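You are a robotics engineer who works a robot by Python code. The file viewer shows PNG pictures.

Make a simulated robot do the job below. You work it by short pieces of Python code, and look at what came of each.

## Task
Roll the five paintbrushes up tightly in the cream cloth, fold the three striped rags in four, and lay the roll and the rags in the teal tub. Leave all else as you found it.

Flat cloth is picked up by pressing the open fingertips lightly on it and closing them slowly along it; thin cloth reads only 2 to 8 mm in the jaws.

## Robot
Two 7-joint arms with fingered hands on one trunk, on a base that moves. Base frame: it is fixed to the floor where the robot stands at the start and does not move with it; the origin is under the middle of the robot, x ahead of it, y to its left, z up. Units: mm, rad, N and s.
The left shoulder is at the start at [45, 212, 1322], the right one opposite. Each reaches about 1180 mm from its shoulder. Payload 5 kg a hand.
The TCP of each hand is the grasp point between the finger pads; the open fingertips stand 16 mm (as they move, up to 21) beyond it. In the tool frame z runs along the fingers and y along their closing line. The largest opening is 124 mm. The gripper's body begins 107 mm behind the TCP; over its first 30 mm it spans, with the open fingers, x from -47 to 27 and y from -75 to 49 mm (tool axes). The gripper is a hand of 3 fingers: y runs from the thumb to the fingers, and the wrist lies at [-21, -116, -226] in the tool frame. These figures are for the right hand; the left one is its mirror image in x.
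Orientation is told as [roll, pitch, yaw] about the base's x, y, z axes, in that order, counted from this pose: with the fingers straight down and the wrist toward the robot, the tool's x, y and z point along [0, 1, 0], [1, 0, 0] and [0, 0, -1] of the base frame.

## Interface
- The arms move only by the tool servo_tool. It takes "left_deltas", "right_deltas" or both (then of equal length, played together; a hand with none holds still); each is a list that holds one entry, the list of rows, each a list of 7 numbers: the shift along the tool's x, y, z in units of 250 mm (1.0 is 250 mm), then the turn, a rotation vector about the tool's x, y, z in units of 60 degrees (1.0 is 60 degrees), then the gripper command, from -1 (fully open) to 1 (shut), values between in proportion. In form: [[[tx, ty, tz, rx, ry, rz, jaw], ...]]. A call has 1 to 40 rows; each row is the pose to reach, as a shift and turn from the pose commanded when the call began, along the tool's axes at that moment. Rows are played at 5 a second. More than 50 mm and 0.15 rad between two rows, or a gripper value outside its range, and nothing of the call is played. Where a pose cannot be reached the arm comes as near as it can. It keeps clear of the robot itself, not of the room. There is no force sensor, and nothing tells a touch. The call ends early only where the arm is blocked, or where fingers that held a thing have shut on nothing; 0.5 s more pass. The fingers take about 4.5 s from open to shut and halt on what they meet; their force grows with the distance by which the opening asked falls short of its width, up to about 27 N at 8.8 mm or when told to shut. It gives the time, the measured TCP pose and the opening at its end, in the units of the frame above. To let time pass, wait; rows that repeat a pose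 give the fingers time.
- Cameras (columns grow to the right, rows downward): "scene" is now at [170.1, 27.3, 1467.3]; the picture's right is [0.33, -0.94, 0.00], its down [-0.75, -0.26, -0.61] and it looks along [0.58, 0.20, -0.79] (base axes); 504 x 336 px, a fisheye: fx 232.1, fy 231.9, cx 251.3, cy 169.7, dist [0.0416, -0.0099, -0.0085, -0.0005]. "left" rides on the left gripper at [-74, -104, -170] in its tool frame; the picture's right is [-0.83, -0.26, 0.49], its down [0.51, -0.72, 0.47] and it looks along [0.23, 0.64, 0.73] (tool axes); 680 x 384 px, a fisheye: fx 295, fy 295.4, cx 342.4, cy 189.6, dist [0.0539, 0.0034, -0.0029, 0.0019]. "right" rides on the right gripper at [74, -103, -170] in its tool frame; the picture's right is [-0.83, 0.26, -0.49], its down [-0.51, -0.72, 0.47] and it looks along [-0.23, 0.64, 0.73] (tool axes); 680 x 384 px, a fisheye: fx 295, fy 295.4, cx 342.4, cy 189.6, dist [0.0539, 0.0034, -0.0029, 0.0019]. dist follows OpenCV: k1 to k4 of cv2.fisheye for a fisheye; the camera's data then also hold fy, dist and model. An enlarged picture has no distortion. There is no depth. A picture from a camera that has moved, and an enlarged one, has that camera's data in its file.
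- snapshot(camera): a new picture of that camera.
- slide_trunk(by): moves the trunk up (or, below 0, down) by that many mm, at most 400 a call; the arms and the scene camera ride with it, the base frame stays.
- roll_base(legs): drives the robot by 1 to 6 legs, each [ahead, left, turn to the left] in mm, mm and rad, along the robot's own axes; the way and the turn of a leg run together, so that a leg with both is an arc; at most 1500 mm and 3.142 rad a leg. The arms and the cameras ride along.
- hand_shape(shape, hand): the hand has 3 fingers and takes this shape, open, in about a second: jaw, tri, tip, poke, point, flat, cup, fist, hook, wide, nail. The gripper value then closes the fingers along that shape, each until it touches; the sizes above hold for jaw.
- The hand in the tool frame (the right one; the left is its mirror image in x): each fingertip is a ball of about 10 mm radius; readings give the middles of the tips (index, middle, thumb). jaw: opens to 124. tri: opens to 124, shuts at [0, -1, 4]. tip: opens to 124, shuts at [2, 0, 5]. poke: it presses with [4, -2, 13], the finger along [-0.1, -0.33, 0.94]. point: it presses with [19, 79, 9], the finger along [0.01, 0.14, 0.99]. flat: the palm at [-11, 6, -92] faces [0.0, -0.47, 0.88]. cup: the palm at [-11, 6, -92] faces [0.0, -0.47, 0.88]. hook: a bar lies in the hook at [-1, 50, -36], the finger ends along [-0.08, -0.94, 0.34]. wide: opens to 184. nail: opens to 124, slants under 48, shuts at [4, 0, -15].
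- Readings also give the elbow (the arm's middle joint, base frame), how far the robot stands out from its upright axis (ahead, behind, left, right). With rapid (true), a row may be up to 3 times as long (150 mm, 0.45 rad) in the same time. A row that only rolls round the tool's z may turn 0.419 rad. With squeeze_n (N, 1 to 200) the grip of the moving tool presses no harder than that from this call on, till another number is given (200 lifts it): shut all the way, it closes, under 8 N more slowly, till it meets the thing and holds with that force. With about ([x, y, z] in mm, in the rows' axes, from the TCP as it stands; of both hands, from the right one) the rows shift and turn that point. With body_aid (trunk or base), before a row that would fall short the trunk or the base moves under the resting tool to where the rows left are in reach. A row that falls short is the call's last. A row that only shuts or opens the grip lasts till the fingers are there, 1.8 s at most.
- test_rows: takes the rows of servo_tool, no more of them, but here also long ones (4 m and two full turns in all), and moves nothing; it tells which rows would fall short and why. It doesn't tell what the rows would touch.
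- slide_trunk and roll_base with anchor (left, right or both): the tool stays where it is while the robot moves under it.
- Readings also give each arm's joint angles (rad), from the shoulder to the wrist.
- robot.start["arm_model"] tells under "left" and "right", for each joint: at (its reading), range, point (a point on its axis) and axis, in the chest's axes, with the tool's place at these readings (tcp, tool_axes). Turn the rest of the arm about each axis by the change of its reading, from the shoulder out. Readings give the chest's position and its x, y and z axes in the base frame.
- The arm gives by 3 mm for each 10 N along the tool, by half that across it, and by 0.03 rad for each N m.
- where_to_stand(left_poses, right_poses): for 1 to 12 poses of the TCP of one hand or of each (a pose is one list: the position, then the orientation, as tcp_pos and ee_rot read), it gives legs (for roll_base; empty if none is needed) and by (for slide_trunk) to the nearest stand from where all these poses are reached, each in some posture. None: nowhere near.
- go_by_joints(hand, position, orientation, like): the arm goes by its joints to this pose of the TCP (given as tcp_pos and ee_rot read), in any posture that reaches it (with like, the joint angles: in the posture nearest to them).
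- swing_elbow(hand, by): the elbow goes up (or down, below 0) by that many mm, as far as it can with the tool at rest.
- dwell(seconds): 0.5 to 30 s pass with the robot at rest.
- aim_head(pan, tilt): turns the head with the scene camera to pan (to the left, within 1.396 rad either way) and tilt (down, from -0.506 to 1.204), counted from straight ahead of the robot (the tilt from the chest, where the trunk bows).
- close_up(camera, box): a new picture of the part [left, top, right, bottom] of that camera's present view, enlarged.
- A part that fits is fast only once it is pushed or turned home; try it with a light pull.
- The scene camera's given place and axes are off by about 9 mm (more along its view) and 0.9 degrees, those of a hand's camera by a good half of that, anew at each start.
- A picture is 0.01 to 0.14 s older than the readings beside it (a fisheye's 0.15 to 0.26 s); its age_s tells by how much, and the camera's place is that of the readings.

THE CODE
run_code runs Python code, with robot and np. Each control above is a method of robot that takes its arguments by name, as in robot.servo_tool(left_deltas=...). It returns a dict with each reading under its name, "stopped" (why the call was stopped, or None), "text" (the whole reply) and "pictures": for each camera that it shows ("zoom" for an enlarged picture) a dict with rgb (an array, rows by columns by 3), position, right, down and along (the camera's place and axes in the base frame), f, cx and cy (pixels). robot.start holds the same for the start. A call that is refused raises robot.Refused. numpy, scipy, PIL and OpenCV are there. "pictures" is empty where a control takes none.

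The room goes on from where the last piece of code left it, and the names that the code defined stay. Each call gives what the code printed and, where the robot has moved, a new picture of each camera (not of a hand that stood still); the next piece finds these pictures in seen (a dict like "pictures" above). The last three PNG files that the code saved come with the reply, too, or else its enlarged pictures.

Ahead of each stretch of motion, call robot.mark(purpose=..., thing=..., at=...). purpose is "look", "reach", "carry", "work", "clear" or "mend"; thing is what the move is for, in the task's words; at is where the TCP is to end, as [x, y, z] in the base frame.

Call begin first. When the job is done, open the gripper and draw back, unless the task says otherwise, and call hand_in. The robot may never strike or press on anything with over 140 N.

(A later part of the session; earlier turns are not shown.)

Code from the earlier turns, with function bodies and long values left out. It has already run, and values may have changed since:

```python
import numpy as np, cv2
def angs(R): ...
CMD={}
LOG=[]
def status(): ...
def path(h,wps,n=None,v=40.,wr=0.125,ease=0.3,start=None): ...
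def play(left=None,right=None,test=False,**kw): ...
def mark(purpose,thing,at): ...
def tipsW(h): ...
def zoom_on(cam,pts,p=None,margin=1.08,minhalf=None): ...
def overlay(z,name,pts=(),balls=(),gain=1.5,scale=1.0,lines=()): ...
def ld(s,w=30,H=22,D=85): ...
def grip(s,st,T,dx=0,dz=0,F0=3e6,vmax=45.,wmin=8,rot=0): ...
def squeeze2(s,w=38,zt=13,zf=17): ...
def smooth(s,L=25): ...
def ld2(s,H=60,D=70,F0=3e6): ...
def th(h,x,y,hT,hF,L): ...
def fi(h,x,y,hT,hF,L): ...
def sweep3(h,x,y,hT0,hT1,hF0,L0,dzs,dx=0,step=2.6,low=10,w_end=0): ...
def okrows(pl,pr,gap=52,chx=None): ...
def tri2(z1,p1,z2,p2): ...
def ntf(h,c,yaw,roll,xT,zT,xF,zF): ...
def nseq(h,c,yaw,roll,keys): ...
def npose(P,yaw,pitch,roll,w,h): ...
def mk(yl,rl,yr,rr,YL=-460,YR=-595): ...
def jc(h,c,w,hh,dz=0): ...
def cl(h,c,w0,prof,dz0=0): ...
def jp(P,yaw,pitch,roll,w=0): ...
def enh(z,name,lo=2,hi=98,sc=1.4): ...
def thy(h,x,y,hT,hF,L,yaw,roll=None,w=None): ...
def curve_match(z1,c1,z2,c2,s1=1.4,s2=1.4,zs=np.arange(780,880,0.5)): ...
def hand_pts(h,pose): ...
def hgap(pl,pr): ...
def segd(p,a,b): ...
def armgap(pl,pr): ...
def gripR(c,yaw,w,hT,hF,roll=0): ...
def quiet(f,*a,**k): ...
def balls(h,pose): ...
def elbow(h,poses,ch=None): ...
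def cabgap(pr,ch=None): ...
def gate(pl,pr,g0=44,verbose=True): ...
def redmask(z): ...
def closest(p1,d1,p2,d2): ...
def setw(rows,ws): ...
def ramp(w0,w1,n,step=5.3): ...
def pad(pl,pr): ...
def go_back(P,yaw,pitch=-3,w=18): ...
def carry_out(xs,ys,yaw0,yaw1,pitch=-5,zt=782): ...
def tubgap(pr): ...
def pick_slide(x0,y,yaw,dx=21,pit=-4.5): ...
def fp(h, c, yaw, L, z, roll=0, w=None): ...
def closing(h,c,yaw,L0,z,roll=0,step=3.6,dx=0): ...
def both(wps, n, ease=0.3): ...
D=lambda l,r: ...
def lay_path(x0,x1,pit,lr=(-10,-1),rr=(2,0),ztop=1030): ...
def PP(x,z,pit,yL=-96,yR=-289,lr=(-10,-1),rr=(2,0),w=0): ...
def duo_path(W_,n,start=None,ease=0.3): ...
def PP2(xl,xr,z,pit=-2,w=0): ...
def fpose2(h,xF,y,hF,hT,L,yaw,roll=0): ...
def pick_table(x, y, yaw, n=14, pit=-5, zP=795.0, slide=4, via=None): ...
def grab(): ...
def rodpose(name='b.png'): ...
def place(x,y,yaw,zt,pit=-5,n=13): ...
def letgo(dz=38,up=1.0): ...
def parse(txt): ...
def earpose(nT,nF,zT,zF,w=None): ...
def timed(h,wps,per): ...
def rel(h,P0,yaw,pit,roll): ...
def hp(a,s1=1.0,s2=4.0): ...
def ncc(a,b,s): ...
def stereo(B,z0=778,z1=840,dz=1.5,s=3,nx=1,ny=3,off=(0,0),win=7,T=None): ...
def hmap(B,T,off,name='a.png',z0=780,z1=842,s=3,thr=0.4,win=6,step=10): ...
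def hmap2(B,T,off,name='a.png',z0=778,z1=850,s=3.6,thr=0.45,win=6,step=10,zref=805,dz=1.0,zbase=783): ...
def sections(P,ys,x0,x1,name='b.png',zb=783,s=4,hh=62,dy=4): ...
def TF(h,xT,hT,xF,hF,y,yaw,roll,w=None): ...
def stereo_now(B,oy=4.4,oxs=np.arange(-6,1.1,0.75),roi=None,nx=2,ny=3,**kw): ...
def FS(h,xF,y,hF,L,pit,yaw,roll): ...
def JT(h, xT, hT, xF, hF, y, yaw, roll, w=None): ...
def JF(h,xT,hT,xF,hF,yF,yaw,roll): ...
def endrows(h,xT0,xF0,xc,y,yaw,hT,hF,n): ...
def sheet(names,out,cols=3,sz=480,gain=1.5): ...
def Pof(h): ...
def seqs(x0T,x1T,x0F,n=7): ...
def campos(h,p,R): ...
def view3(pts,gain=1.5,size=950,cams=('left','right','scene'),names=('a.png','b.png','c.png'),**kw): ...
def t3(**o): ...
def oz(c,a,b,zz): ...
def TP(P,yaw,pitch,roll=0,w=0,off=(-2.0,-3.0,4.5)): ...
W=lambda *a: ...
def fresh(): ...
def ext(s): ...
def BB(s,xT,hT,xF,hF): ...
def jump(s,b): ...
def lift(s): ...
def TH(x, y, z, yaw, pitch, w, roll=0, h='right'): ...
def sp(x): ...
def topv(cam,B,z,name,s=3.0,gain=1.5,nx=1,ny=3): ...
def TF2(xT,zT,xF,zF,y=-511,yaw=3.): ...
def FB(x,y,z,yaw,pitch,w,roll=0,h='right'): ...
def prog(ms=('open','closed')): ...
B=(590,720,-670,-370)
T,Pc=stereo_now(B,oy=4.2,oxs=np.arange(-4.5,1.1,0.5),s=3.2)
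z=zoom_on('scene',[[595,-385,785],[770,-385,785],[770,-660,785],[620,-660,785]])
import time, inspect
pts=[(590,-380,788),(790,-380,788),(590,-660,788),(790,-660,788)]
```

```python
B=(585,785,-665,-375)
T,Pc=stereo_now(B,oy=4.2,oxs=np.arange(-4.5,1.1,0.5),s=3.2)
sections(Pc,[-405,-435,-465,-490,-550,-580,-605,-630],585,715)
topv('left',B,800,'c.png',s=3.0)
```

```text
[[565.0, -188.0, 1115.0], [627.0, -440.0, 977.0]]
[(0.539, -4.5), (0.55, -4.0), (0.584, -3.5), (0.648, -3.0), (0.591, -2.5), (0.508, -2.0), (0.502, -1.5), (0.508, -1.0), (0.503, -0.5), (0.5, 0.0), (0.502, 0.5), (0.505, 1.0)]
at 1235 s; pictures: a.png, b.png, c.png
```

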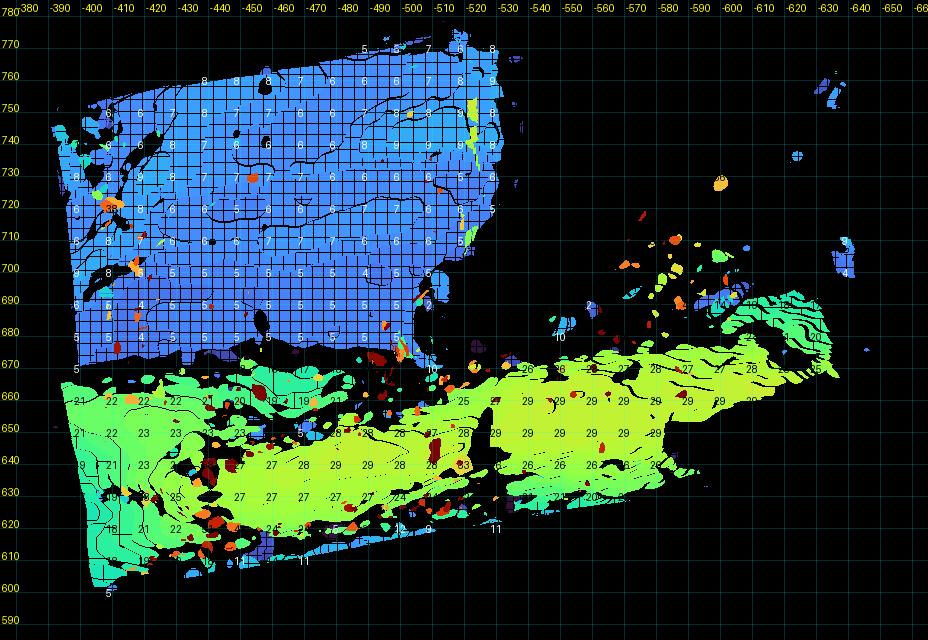

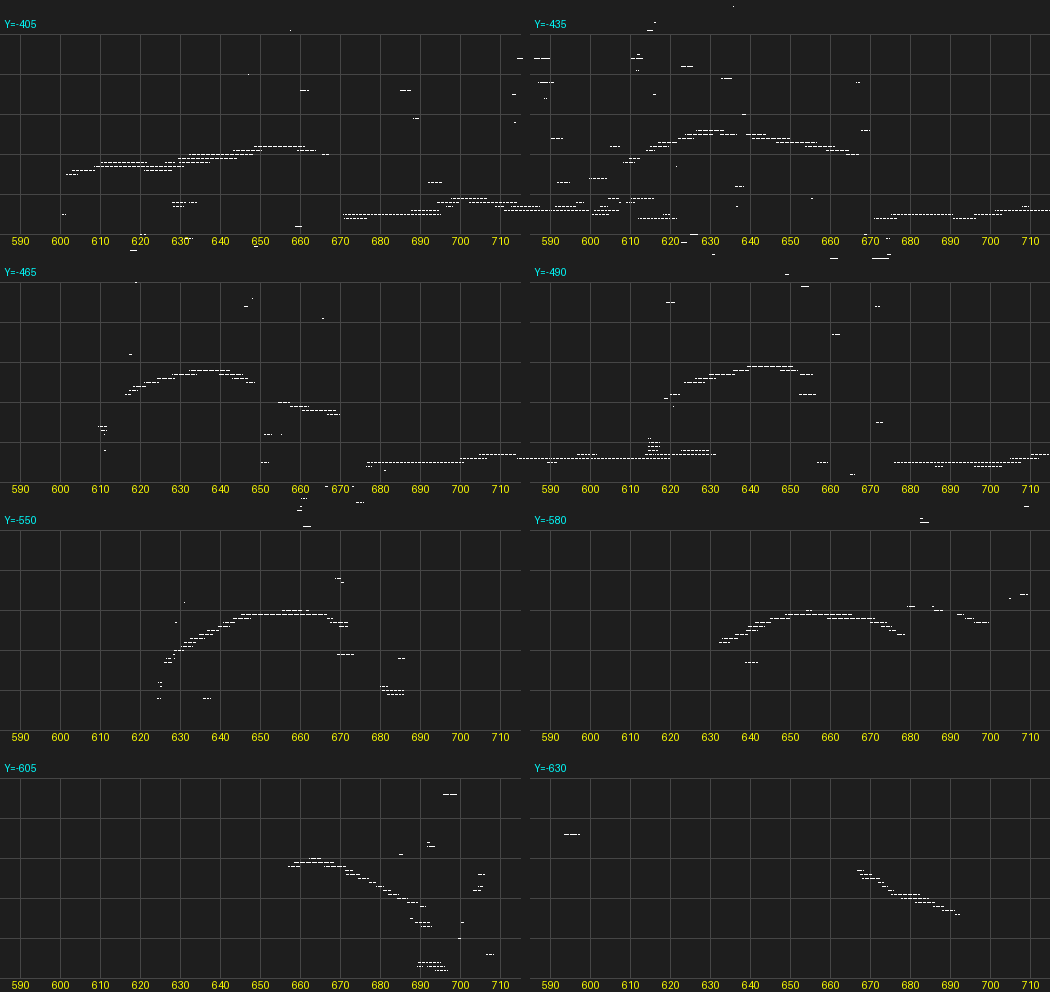

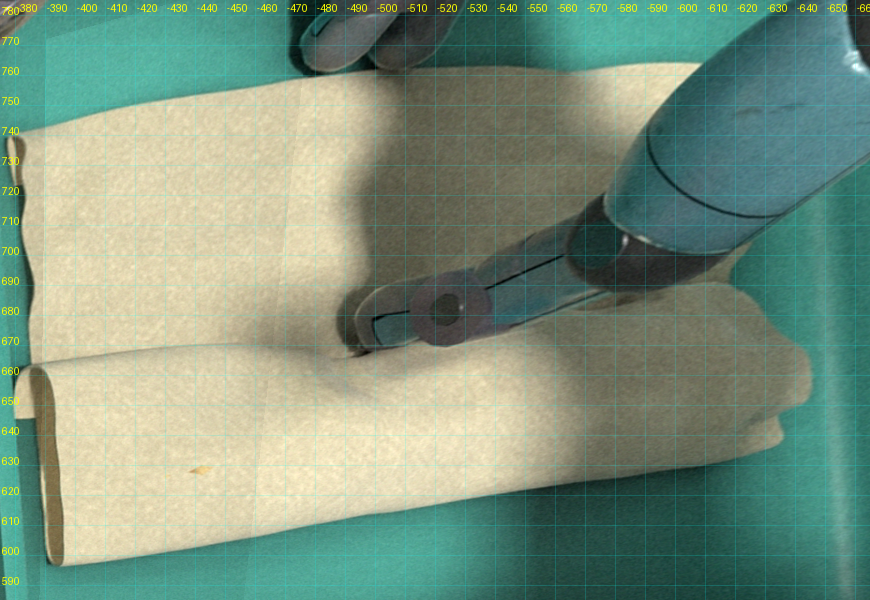

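```python
import os
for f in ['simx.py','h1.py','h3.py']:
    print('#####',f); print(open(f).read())
print(os.cpu_count())
```

```text
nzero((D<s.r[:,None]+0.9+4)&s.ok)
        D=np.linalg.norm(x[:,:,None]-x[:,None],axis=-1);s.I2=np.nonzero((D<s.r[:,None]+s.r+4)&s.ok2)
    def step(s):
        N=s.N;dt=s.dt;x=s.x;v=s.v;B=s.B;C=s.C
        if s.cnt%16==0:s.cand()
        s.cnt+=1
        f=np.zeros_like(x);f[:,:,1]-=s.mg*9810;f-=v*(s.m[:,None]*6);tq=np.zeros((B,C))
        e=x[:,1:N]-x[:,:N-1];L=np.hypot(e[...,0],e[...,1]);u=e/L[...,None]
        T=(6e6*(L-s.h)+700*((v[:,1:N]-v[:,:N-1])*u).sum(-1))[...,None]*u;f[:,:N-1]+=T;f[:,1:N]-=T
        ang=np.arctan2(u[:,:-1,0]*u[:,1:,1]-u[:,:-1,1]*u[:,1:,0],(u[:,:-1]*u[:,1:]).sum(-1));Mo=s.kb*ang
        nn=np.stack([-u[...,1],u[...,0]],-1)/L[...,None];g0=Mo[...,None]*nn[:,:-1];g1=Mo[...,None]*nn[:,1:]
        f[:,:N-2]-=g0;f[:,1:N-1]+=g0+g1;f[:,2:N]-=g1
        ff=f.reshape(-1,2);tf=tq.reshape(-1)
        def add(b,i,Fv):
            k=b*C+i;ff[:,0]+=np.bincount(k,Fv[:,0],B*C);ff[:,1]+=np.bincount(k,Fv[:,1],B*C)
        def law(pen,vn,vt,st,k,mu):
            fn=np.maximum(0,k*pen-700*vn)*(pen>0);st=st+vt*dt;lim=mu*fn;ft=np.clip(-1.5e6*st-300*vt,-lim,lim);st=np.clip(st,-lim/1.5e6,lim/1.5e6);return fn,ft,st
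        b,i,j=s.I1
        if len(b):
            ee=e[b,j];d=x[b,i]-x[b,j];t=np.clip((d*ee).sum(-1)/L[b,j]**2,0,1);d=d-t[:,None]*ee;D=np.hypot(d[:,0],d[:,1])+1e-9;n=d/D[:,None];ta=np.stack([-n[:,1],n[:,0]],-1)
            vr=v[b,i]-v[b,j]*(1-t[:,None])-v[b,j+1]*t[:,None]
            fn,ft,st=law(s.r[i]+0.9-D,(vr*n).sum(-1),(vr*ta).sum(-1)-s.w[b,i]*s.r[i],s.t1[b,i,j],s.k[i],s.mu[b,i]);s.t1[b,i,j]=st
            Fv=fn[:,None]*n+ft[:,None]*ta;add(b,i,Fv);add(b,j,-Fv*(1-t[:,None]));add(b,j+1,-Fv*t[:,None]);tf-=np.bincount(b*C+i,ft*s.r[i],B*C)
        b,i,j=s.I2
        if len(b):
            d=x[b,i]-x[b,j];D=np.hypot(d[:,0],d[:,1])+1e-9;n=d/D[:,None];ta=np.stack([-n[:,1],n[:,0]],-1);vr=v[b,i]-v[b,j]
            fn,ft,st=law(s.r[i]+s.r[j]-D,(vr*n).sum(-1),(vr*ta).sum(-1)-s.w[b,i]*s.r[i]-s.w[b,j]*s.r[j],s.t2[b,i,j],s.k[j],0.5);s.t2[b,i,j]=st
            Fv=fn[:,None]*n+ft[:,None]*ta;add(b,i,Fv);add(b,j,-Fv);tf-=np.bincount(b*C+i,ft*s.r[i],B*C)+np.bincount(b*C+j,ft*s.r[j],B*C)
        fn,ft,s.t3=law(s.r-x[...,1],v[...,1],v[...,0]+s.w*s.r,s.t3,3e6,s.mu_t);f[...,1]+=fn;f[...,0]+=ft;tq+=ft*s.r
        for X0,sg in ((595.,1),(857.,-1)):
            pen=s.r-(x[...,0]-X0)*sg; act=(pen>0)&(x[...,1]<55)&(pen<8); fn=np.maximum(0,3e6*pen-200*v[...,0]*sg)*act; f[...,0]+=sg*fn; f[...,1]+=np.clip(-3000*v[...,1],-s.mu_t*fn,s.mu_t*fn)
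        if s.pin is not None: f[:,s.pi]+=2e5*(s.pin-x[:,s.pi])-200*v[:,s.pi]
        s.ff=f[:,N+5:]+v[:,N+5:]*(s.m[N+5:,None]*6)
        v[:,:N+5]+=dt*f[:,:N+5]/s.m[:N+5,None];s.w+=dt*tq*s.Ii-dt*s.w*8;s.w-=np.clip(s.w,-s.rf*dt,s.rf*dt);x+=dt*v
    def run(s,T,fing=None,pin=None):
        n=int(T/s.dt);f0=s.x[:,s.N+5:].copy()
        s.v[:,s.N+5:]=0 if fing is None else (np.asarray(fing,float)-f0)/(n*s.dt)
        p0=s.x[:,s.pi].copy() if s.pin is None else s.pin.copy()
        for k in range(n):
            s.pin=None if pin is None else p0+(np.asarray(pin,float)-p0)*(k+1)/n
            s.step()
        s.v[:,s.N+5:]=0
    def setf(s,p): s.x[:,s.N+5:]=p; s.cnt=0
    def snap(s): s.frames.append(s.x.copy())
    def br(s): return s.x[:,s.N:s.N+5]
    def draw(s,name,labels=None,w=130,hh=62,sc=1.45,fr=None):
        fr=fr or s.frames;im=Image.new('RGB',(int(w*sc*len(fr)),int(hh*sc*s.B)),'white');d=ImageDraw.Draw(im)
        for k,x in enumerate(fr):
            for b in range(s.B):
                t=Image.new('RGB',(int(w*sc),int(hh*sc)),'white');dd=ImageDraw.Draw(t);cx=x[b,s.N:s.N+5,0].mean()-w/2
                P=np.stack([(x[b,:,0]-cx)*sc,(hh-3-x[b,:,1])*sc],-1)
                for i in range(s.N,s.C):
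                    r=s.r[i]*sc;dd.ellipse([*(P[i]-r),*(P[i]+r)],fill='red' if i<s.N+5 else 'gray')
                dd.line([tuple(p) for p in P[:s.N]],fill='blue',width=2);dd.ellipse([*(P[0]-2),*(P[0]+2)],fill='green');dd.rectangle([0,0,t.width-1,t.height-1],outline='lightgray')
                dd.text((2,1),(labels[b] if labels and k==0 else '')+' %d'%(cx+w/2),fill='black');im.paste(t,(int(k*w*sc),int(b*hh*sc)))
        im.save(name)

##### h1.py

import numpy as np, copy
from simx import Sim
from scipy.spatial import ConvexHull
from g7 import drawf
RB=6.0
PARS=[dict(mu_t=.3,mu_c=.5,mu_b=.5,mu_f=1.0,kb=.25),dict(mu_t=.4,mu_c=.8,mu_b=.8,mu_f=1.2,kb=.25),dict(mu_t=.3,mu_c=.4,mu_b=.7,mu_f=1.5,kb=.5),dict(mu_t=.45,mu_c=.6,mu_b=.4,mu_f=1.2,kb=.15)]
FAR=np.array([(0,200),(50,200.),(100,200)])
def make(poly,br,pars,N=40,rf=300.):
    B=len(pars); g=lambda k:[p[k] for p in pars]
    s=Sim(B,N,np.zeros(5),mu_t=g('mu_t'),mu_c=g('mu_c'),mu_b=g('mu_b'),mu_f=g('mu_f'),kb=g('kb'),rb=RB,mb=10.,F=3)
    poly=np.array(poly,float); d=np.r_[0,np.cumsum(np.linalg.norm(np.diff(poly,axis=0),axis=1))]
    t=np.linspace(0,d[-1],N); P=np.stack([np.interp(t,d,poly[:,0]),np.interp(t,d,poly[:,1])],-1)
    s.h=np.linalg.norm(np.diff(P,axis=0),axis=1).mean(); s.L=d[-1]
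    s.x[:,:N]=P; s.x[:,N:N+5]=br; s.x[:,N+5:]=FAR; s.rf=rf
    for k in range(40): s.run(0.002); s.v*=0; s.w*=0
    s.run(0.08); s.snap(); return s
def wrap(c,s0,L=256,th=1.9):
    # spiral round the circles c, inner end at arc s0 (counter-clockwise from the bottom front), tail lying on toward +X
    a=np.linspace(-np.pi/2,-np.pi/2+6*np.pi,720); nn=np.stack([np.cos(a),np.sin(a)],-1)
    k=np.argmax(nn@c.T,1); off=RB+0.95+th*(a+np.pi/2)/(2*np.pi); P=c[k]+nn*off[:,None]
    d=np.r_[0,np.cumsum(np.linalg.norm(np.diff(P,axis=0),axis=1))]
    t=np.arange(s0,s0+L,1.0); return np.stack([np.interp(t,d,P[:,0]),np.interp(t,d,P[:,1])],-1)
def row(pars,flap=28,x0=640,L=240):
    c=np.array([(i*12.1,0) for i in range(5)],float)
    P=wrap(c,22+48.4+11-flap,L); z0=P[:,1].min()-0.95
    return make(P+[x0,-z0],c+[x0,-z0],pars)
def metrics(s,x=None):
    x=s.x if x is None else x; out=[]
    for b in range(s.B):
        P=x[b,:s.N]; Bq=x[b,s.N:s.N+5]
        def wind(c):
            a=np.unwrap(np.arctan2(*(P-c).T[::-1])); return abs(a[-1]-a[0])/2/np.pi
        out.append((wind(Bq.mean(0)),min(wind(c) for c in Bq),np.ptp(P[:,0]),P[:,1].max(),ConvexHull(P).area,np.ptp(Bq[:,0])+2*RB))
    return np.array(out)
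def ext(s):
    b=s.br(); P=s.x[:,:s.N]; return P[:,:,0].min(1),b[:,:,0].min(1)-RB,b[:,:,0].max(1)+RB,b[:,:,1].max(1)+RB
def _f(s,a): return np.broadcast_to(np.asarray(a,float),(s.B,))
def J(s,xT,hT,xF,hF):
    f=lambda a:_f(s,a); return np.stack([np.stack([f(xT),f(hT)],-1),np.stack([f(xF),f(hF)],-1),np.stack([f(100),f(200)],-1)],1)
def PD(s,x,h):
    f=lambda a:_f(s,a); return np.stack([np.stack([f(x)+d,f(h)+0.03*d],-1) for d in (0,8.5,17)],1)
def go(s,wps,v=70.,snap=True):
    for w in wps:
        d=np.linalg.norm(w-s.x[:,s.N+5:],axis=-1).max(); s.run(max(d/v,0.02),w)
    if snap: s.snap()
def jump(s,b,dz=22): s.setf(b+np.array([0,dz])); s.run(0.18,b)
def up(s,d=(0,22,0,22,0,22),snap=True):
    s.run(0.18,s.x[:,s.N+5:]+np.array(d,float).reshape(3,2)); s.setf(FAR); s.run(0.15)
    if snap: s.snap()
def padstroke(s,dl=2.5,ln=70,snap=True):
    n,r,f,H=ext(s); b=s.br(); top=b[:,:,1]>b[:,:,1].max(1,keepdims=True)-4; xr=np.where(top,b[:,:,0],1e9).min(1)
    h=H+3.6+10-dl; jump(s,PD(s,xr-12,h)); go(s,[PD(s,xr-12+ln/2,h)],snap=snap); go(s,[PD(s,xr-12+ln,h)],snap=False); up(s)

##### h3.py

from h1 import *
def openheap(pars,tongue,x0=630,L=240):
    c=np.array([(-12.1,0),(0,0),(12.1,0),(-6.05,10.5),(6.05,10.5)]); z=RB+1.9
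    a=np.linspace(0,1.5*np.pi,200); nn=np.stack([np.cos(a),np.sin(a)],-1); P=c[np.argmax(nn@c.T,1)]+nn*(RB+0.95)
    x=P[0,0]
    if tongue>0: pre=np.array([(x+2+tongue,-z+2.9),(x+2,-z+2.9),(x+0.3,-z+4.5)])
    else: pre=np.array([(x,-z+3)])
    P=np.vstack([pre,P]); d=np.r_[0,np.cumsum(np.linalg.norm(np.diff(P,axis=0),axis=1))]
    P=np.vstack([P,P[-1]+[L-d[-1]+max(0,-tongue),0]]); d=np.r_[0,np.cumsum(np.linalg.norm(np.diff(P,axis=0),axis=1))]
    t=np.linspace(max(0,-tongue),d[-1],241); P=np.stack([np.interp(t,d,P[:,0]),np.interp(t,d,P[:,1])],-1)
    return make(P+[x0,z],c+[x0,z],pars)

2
at 1235 s; pictures: none, as the robot has not moved
```

```python
print(type(LOG),len(LOG))
for e in LOG[-6:]: print(str(e)[:500])
print(tipsW('right').round(1), balls('right',CMD['right']).round(1))
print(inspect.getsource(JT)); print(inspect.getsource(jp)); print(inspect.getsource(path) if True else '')
```

```text
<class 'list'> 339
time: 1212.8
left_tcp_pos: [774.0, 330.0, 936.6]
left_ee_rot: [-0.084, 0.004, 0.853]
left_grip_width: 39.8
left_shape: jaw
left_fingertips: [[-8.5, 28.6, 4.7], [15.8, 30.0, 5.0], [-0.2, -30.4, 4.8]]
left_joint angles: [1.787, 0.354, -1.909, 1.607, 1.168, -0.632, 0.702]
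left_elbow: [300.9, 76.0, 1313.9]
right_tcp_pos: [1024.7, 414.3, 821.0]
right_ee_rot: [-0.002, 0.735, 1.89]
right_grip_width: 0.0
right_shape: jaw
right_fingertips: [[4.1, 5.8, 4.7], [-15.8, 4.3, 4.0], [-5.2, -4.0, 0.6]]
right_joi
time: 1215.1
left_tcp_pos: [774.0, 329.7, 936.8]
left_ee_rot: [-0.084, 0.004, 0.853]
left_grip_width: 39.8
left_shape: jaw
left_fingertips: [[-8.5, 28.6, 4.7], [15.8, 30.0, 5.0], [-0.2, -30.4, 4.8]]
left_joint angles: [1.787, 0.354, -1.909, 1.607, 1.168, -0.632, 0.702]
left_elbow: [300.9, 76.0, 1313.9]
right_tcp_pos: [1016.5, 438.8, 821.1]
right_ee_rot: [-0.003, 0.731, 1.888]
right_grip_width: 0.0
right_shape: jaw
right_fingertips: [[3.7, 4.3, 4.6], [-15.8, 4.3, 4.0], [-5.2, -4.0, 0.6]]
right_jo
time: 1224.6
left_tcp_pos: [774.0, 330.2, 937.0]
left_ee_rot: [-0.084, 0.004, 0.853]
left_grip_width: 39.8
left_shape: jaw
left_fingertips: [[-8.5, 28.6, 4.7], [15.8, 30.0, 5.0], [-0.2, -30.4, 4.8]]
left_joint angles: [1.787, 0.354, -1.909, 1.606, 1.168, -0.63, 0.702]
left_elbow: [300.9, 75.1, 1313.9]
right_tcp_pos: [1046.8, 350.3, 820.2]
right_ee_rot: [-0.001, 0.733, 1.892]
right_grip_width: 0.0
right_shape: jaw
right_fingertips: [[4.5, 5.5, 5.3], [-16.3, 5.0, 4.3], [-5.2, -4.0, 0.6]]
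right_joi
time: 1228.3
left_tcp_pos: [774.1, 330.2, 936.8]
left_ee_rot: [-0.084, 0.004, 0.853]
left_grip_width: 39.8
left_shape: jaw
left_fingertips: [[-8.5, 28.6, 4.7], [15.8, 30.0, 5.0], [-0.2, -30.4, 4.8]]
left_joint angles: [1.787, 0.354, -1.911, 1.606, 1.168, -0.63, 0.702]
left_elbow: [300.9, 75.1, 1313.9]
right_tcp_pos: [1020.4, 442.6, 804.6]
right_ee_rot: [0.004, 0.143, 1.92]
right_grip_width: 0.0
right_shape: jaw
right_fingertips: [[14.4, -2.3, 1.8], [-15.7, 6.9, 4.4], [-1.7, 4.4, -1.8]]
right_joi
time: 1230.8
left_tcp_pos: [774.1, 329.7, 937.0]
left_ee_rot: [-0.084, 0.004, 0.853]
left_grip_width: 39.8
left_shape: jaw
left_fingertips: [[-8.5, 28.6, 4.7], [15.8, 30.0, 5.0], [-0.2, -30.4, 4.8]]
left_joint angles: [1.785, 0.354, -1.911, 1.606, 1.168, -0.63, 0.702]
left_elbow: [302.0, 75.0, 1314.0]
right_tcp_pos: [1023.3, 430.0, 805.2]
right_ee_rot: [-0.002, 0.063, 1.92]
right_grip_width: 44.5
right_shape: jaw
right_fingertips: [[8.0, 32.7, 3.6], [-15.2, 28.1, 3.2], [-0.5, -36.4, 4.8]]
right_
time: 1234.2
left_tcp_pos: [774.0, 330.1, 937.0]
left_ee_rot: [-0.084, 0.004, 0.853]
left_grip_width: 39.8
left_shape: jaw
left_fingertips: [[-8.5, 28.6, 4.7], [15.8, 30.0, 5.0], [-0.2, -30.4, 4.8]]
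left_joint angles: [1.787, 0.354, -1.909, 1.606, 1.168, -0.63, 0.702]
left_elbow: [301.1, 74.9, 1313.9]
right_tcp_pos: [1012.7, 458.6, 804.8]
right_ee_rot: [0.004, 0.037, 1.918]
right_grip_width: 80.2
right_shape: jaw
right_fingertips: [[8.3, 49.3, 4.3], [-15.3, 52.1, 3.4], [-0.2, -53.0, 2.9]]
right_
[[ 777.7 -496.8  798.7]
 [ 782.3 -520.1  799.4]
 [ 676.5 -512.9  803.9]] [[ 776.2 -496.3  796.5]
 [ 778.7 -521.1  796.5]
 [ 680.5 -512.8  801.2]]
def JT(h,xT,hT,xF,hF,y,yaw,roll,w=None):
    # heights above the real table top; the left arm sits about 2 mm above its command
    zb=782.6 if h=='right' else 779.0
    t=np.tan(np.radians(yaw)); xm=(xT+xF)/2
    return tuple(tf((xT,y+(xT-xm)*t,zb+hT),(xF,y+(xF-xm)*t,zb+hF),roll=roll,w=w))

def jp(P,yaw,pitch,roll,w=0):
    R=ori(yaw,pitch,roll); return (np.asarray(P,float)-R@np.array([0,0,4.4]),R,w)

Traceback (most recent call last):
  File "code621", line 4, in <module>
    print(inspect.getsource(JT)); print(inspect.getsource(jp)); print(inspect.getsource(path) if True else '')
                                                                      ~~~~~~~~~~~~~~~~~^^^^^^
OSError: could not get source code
at 1235 s; pictures: none, as the robot has not moved
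```

```python
wps=[TF2(680,801.8,768,803.5,y=-511),TF2(680,802.5,744,802.5,y=-511),TF2(680,803,741,795.6,y=-511)]
pr=timed('right',wps,[3,5,3])
for x in np.linspace(680,660,8)[1:]:
    pr.append(TF2(x,803+(680-x)*0.05,741,795.6,y=-511-(680-x)*0.03))
pr+= [pr[-1]]*2
for p in pr[::2]: print(balls('right',p).round(1).tolist(),round(p[2],1),np.round(angs(p[1]),1))
print(np.abs(np.diff([CMD['right'][2]]+[p[2] for p in pr])).max())
ok=gate([tuple(CMD['left'])],pr)
```

```text
[[773.6, -497.6, 799.1], [775.8, -522.5, 799.1], [680.4, -513.1, 801.8]] 73.6 [ 4.   1.1 -0. ]
[[767.6, -499.7, 803.3], [769.4, -524.6, 803.3], [679.5, -513.3, 802.6]] 68.1 [ 3.  -1.1  0. ]
[[757.7, -500.5, 805.0], [759.4, -525.4, 805.0], [679.2, -513.2, 803.0]] 58.5 [ 2.7 -2.2  0. ]
[[747.8, -500.4, 803.9], [749.5, -525.3, 803.9], [678.9, -512.9, 803.2]] 48.9 [ 2.9 -1.4  0. ]
[[742.0, -500.3, 800.4], [743.8, -525.2, 800.4], [678.9, -512.6, 803.7]] 43.2 [ 3.  2. -0.]
[[740.4, -500.4, 795.6], [742.2, -525.4, 795.5], [679.5, -512.6, 804.1]] 41.5 [3.  6.9 0. ]
[[740.4, -500.4, 795.5], [742.2, -525.4, 795.5], [673.7, -512.9, 804.2]] 47.2 [3.  6.6 0. ]
[[740.4, -500.5, 795.4], [742.2, -525.4, 795.4], [668.0, -513.3, 804.5]] 53.0 [3.  6.3 0. ]
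[[740.4, -500.5, 795.4], [742.2, -525.4, 795.4], [662.3, -513.6, 804.7]] 58.7 [ 3.  6. -0.]
[[740.4, -500.5, 795.4], [742.2, -525.4, 795.4], [659.5, -513.8, 804.9]] 61.5 [3.  5.9 0. ]
4.809866545882201
left err 0.0 margin [1.18, 0.76, 0.66, 0.91, 1.69, 1.39, 2.31] elbowY 280.0 wristY -126.0 max dw 0.0
right err 0.3 margin [1.93, 1.13, 1.98, 1.13, 1.97, 0.95, 2.97] elbowY -538.0 wristY -539.0 max dw 4.8
camgap 286 | hgap 150 arm 247 cab 266 -> True
at 1235 s; pictures: none, as the robot has not moved
```

```python
wps=[TF2(680,801.5,768,803,y=-511),TF2(680,801.8,744,802,y=-511),TF2(680,801.8,741,795.6,y=-511)]
pr=timed('right',wps,[3,5,3])
for x in np.linspace(680,661,8)[1:]:
    pr.append(TF2(x,801.8+(680-x)*0.06,741,795.6,y=-511-(680-x)*0.03))
pr+= [pr[-1]]*3
if gate([tuple(CMD['left'])],pr):
    mark('work','cream cloth: pull the wrap tight round the paintbrushes',pr[-1][0])
    r=play(None,pr); status(); print(tipsW('right').round(1), balls('right',CMD['right']).round(1))
    time.sleep(1.0)
    view3(pts,gain=1.4)
```

```text
left err 0.0 margin [1.18, 0.76, 0.66, 0.91, 1.69, 1.39, 2.31] elbowY 280.0 wristY -126.0 max dw 0.0
right err 0.3 margin [1.93, 1.13, 1.99, 1.13, 1.97, 0.97, 2.97] elbowY -538.0 wristY -539.0 max dw 4.8
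camgap 286 | hgap 152 arm 248 cab 267 -> True
left W [ 669.6 -244.2  937. ] ypr [-56.7   0.2  -4.8] w 39.8 | cmd-meas [ 0.4 -0.8 -2. ] [-0.3  0.  -0.3] elbow [ 551.  280. 1314.] q [1.78, 0.35, -1.91, 1.61, 1.17, -0.63, 0.7]
right W [ 702.  -511.8  807.5] ypr [3.1 5.  0.1] w 61.6 | cmd-meas [-0.6  0.2 -2.5] [-0.1  0.2 -0.1] elbow [ 165. -538. 1057.] q [0.83, 0.76, -0.56, 1.36, 0.89, -1.03, 0.01]
t 1239.6 stopped None trunk [-528.0, 35.0]
[[ 742.4 -500.6  797.7]
 [ 742.5 -525.3  799.3]
 [ 661.3 -514.   806.7]] [[ 740.4 -500.5  795.4]
 [ 742.2 -525.4  795.4]
 [ 660.5 -513.7  803.8]]
at 1240 s; pictures: scene, right, a.png, b.png, c.png
```

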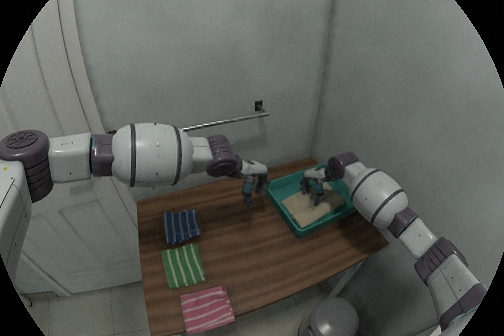

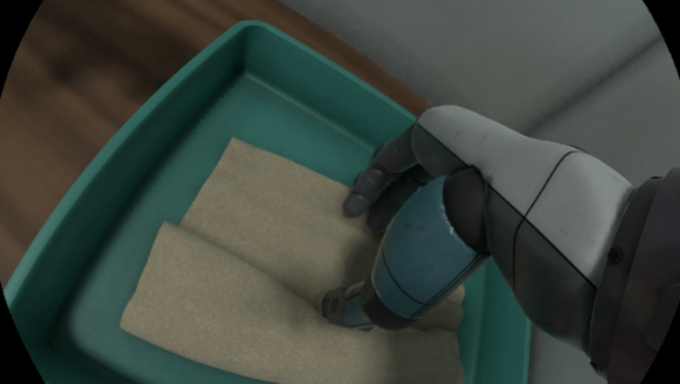

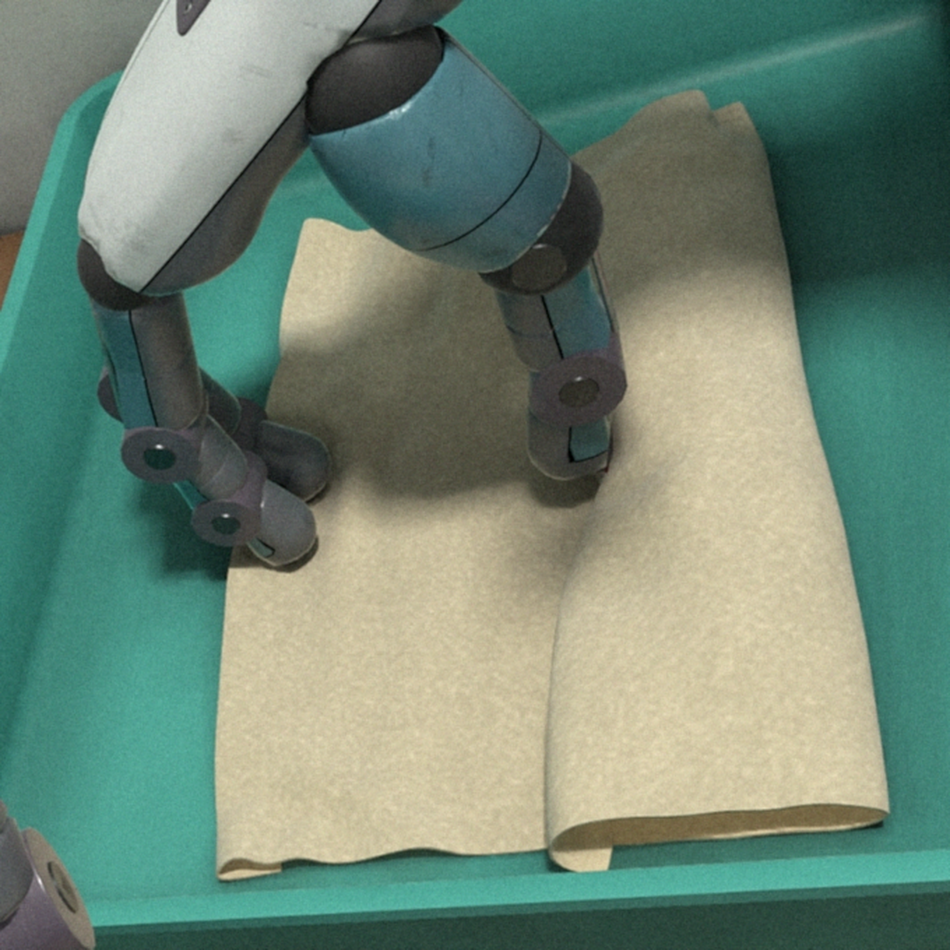

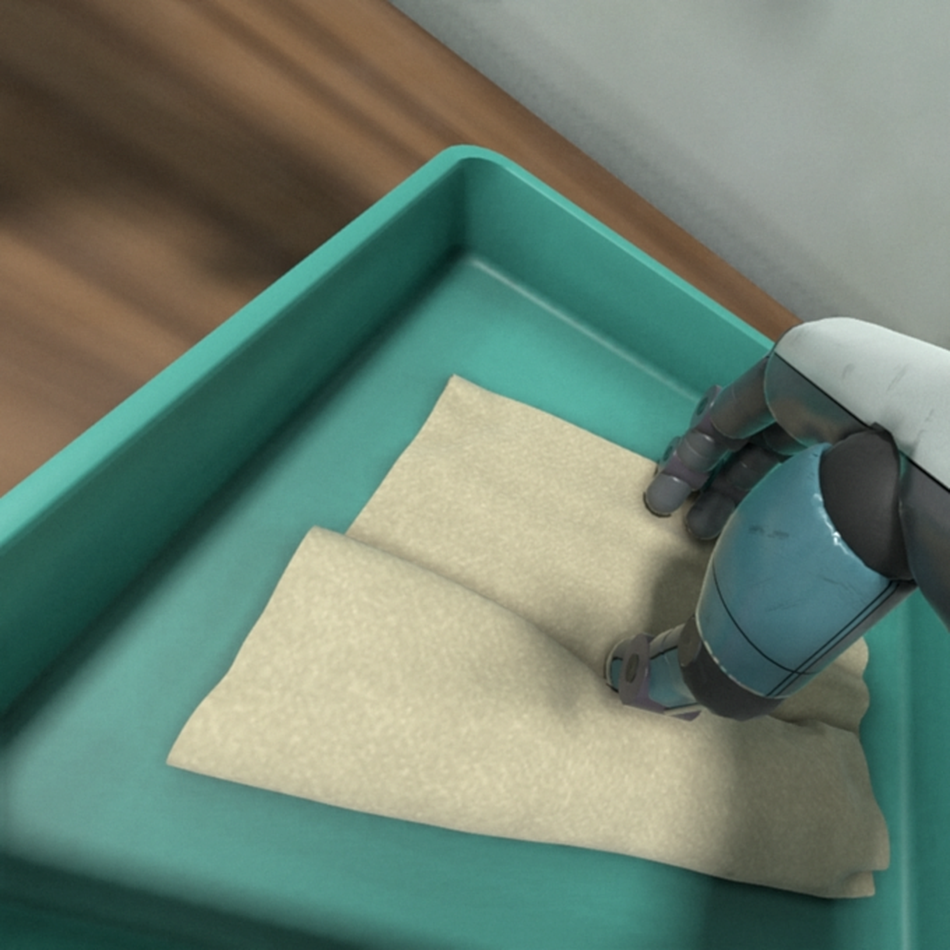

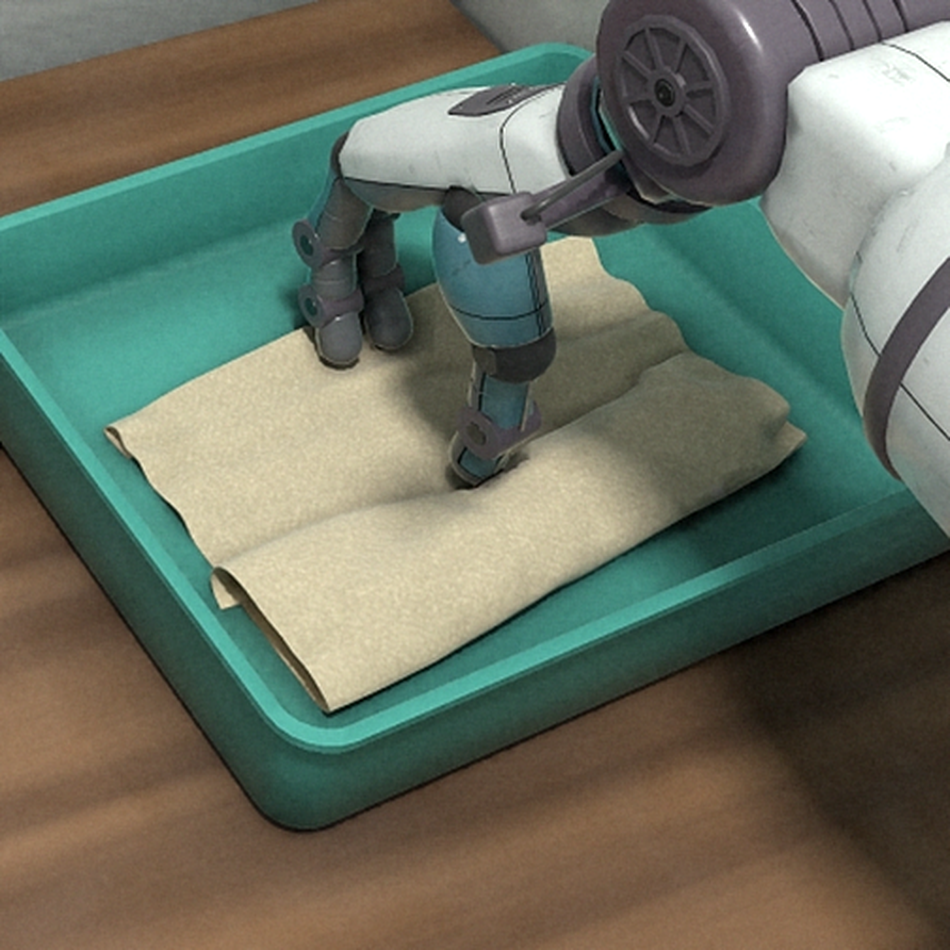

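```python
B=(575,785,-665,-375)
T,Pc=stereo_now(B,oy=4.2,oxs=np.arange(-4.5,1.1,0.5),s=3.2)
sections(Pc,[-405,-435,-465,-490,-550,-580,-605,-630],575,705)
topv('left',B,795,'c.png',s=3.0)
```

```text
[[565.0, -188.0, 1115.0], [611.0, -440.0, 984.0]]
[(0.52, -4.5), (0.533, -4.0), (0.547, -3.5), (0.564, -3.0), (0.626, -2.5), (0.612, -2.0), (0.533, -1.5), (0.514, -1.0), (0.507, -0.5), (0.502, 0.0), (0.498, 0.5), (0.495, 1.0)]
at 1240 s; pictures: a.png, b.png, c.png
```

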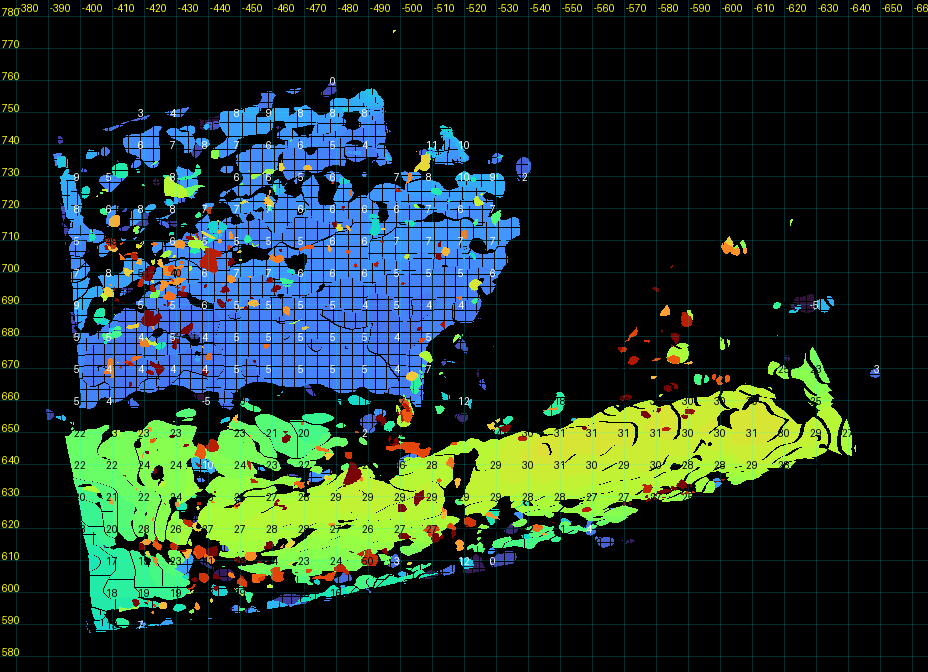

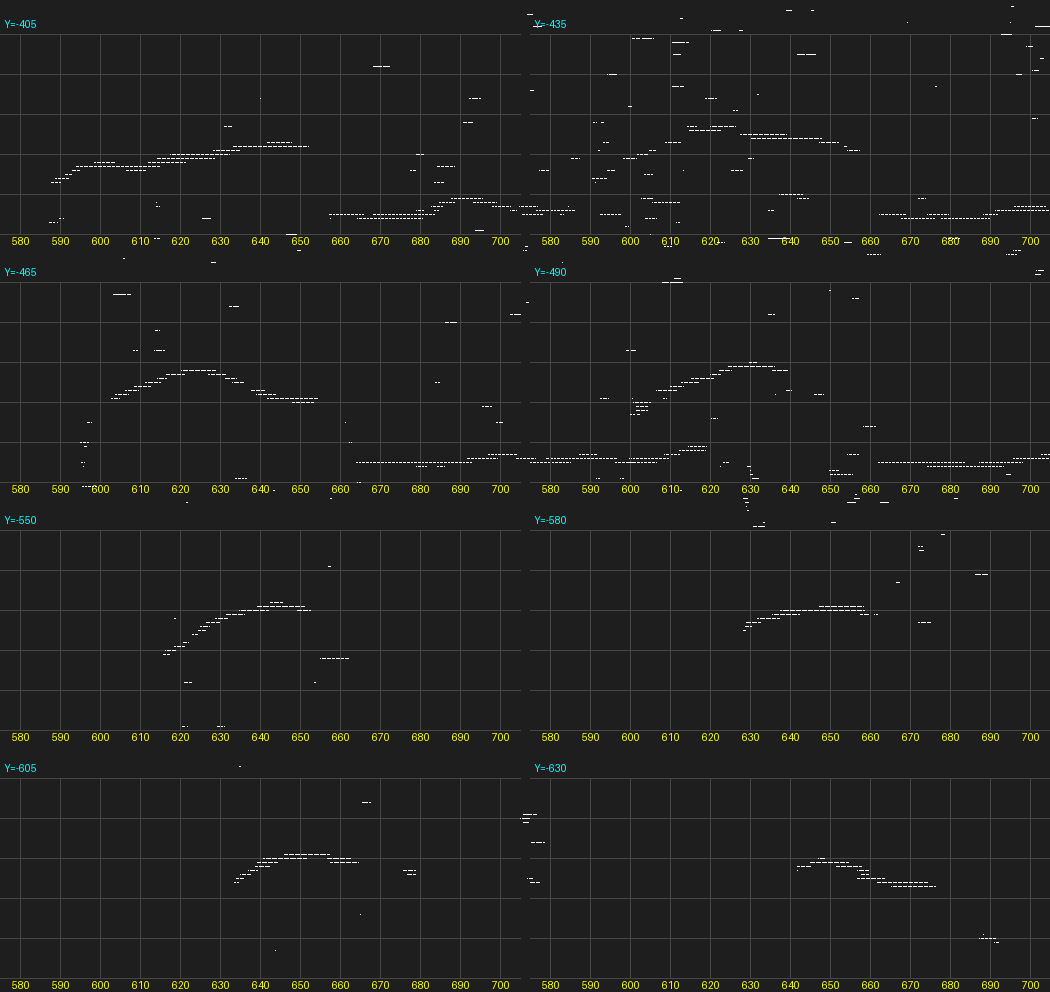

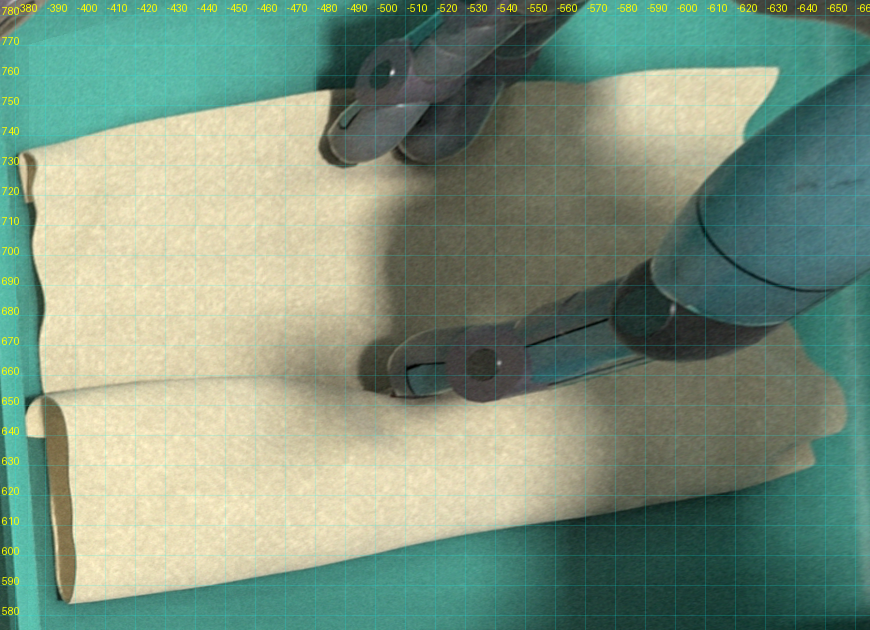

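```python
dv7=np.array([np.cos(np.radians(7)),np.sin(np.radians(7)),0])
def PADp(x,z,y0=-524,x0=630,yaw=7.,pitch=42,w=2): return FB(x,y0+(x-x0)*np.tan(np.radians(7)),z,yaw,pitch,w)
wps=[TF2(668,822,735,815,y=-512), FB(672,-518,848,5,22,24), PADp(634,840,pitch=39), PADp(629,821)]
pr=timed('right',wps,[4,5,6,4])
for x in np.linspace(629,659,7)[1:]: pr.append(PADp(x,821.3))
for p in pr[::2]: print(balls('right',p).round(0).tolist(),round(p[2],1),np.round(angs(p[1]),1))
print(gate([tuple(CMD['left'])],pr))
try: print(tubgap(pr))
except Exception as e: print(e)
```

```text
[[741.0, -501.0, 799.0], [743.0, -525.0, 799.0], [665.0, -514.0, 807.0]] 57.2 [3.  5.2 0. ]
[[739.0, -501.0, 809.0], [741.0, -526.0, 809.0], [669.0, -513.0, 816.0]] 50.7 [2.9 5.1 0. ]
[[725.0, -502.0, 822.0], [727.0, -527.0, 822.0], [663.0, -514.0, 832.0]] 42.8 [ 3.2  7.9 -0. ]
[[698.0, -503.0, 837.0], [700.0, -528.0, 837.0], [647.0, -516.0, 851.0]] 33.4 [ 4.  14.2 -0. ]
[[671.0, -506.0, 848.0], [673.0, -530.0, 848.0], [631.0, -518.0, 866.0]] 24.0 [ 5. 22. -0.]
[[652.0, -508.0, 851.0], [655.0, -533.0, 850.0], [621.0, -520.0, 870.0]] 16.7 [ 5.9 29.2  0. ]
[[640.0, -510.0, 847.0], [643.0, -534.0, 847.0], [617.0, -521.0, 865.0]] 9.3 [ 6.6 35.1  0. ]
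[[632.0, -511.0, 840.0], [636.0, -536.0, 840.0], [617.0, -522.0, 855.0]] 2.0 [ 7. 39.  0.]
[[629.0, -512.0, 831.0], [633.0, -536.0, 830.0], [614.0, -523.0, 846.0]] 2.0 [ 7.1 40.8  0. ]
[[627.0, -512.0, 821.0], [631.0, -537.0, 821.0], [612.0, -523.0, 837.0]] 2.0 [ 7. 42.  0.]
[[637.0, -511.0, 821.0], [641.0, -535.0, 821.0], [622.0, -521.0, 837.0]] 2 [ 7. 42. -0.]
[[647.0, -509.0, 821.0], [651.0, -534.0, 821.0], [632.0, -520.0, 837.0]] 2 [ 7. 42. -0.]
[[657.0, -508.0, 821.0], [661.0, -533.0, 821.0], [642.0, -519.0, 837.0]] 2 [ 7. 42. -0.]
left err 0.0 margin [1.18, 0.75, 0.65, 0.91, 1.69, 1.39, 2.31] elbowY 280.0 wristY -126.0 max dw 0.0
right err 0.2 margin [1.83, 1.03, 1.79, 0.98, 1.89, 0.36, 2.88] elbowY -553.0 wristY -539.0 max dw 4.7
camgap 266 | hgap 142 arm 240 cab 285 -> True
True
150
at 1240 s; pictures: none, as the robot has not moved
```

```python
wps=[TF2(671,822,738,815,y=-512), FB(672,-518,848,5,22,24), PADp(634,840,pitch=39), PADp(629,821)]
pr=timed('right',wps,[4,5,6,4])
for x in np.linspace(629,659,7)[1:]: pr.append(PADp(x,821.3))
pr+=[pr[-1]]
if gate([tuple(CMD['left'])],pr):
    mark('work','cream cloth: roll the paintbrushes up',pr[-1][0])
    r=play(None,pr); status(); print(tipsW('right').round(1), balls('right',CMD['right']).round(1))
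    time.sleep(1.0)
    view3(pts,gain=1.4)
```

```text
left err 0.0 margin [1.18, 0.75, 0.65, 0.91, 1.69, 1.39, 2.31] elbowY 280.0 wristY -126.0 max dw 0.0
right err 0.2 margin [1.83, 1.03, 1.79, 0.98, 1.89, 0.36, 2.88] elbowY -553.0 wristY -539.0 max dw 4.7
camgap 266 | hgap 142 arm 240 cab 285 -> True
left W [ 669.8 -244.5  936.8] ypr [-56.7   0.2  -4.8] w 39.8 | cmd-meas [ 0.2 -0.5 -1.8] [-0.3  0.  -0.3] elbow [ 551.  280. 1314.] q [1.79, 0.35, -1.91, 1.61, 1.17, -0.63, 0.7]
right W [ 653.3 -517.4  831.3] ypr [ 6.8 41.9 -0.3] w 0.0 | cmd-meas [-0.1 -0.2  0.9] [ 0.2  0.1 -0. ] elbow [ 279. -503. 1106.] q [1.13, 0.62, -0.76, 1.02, 0.92, -1.64, -0.12]
t 1245.9 stopped None trunk [-528.0, 35.0]
[[ 653.1 -505.6  825.5]
 [ 655.5 -533.7  826.1]
 [ 650.8 -518.3  833.7]] [[ 657.3 -508.1  821.5]
 [ 660.7 -532.8  821.1]
 [ 642.5 -518.9  837.3]]
at 1246 s; pictures: scene, right, a.png, b.png, c.png
```

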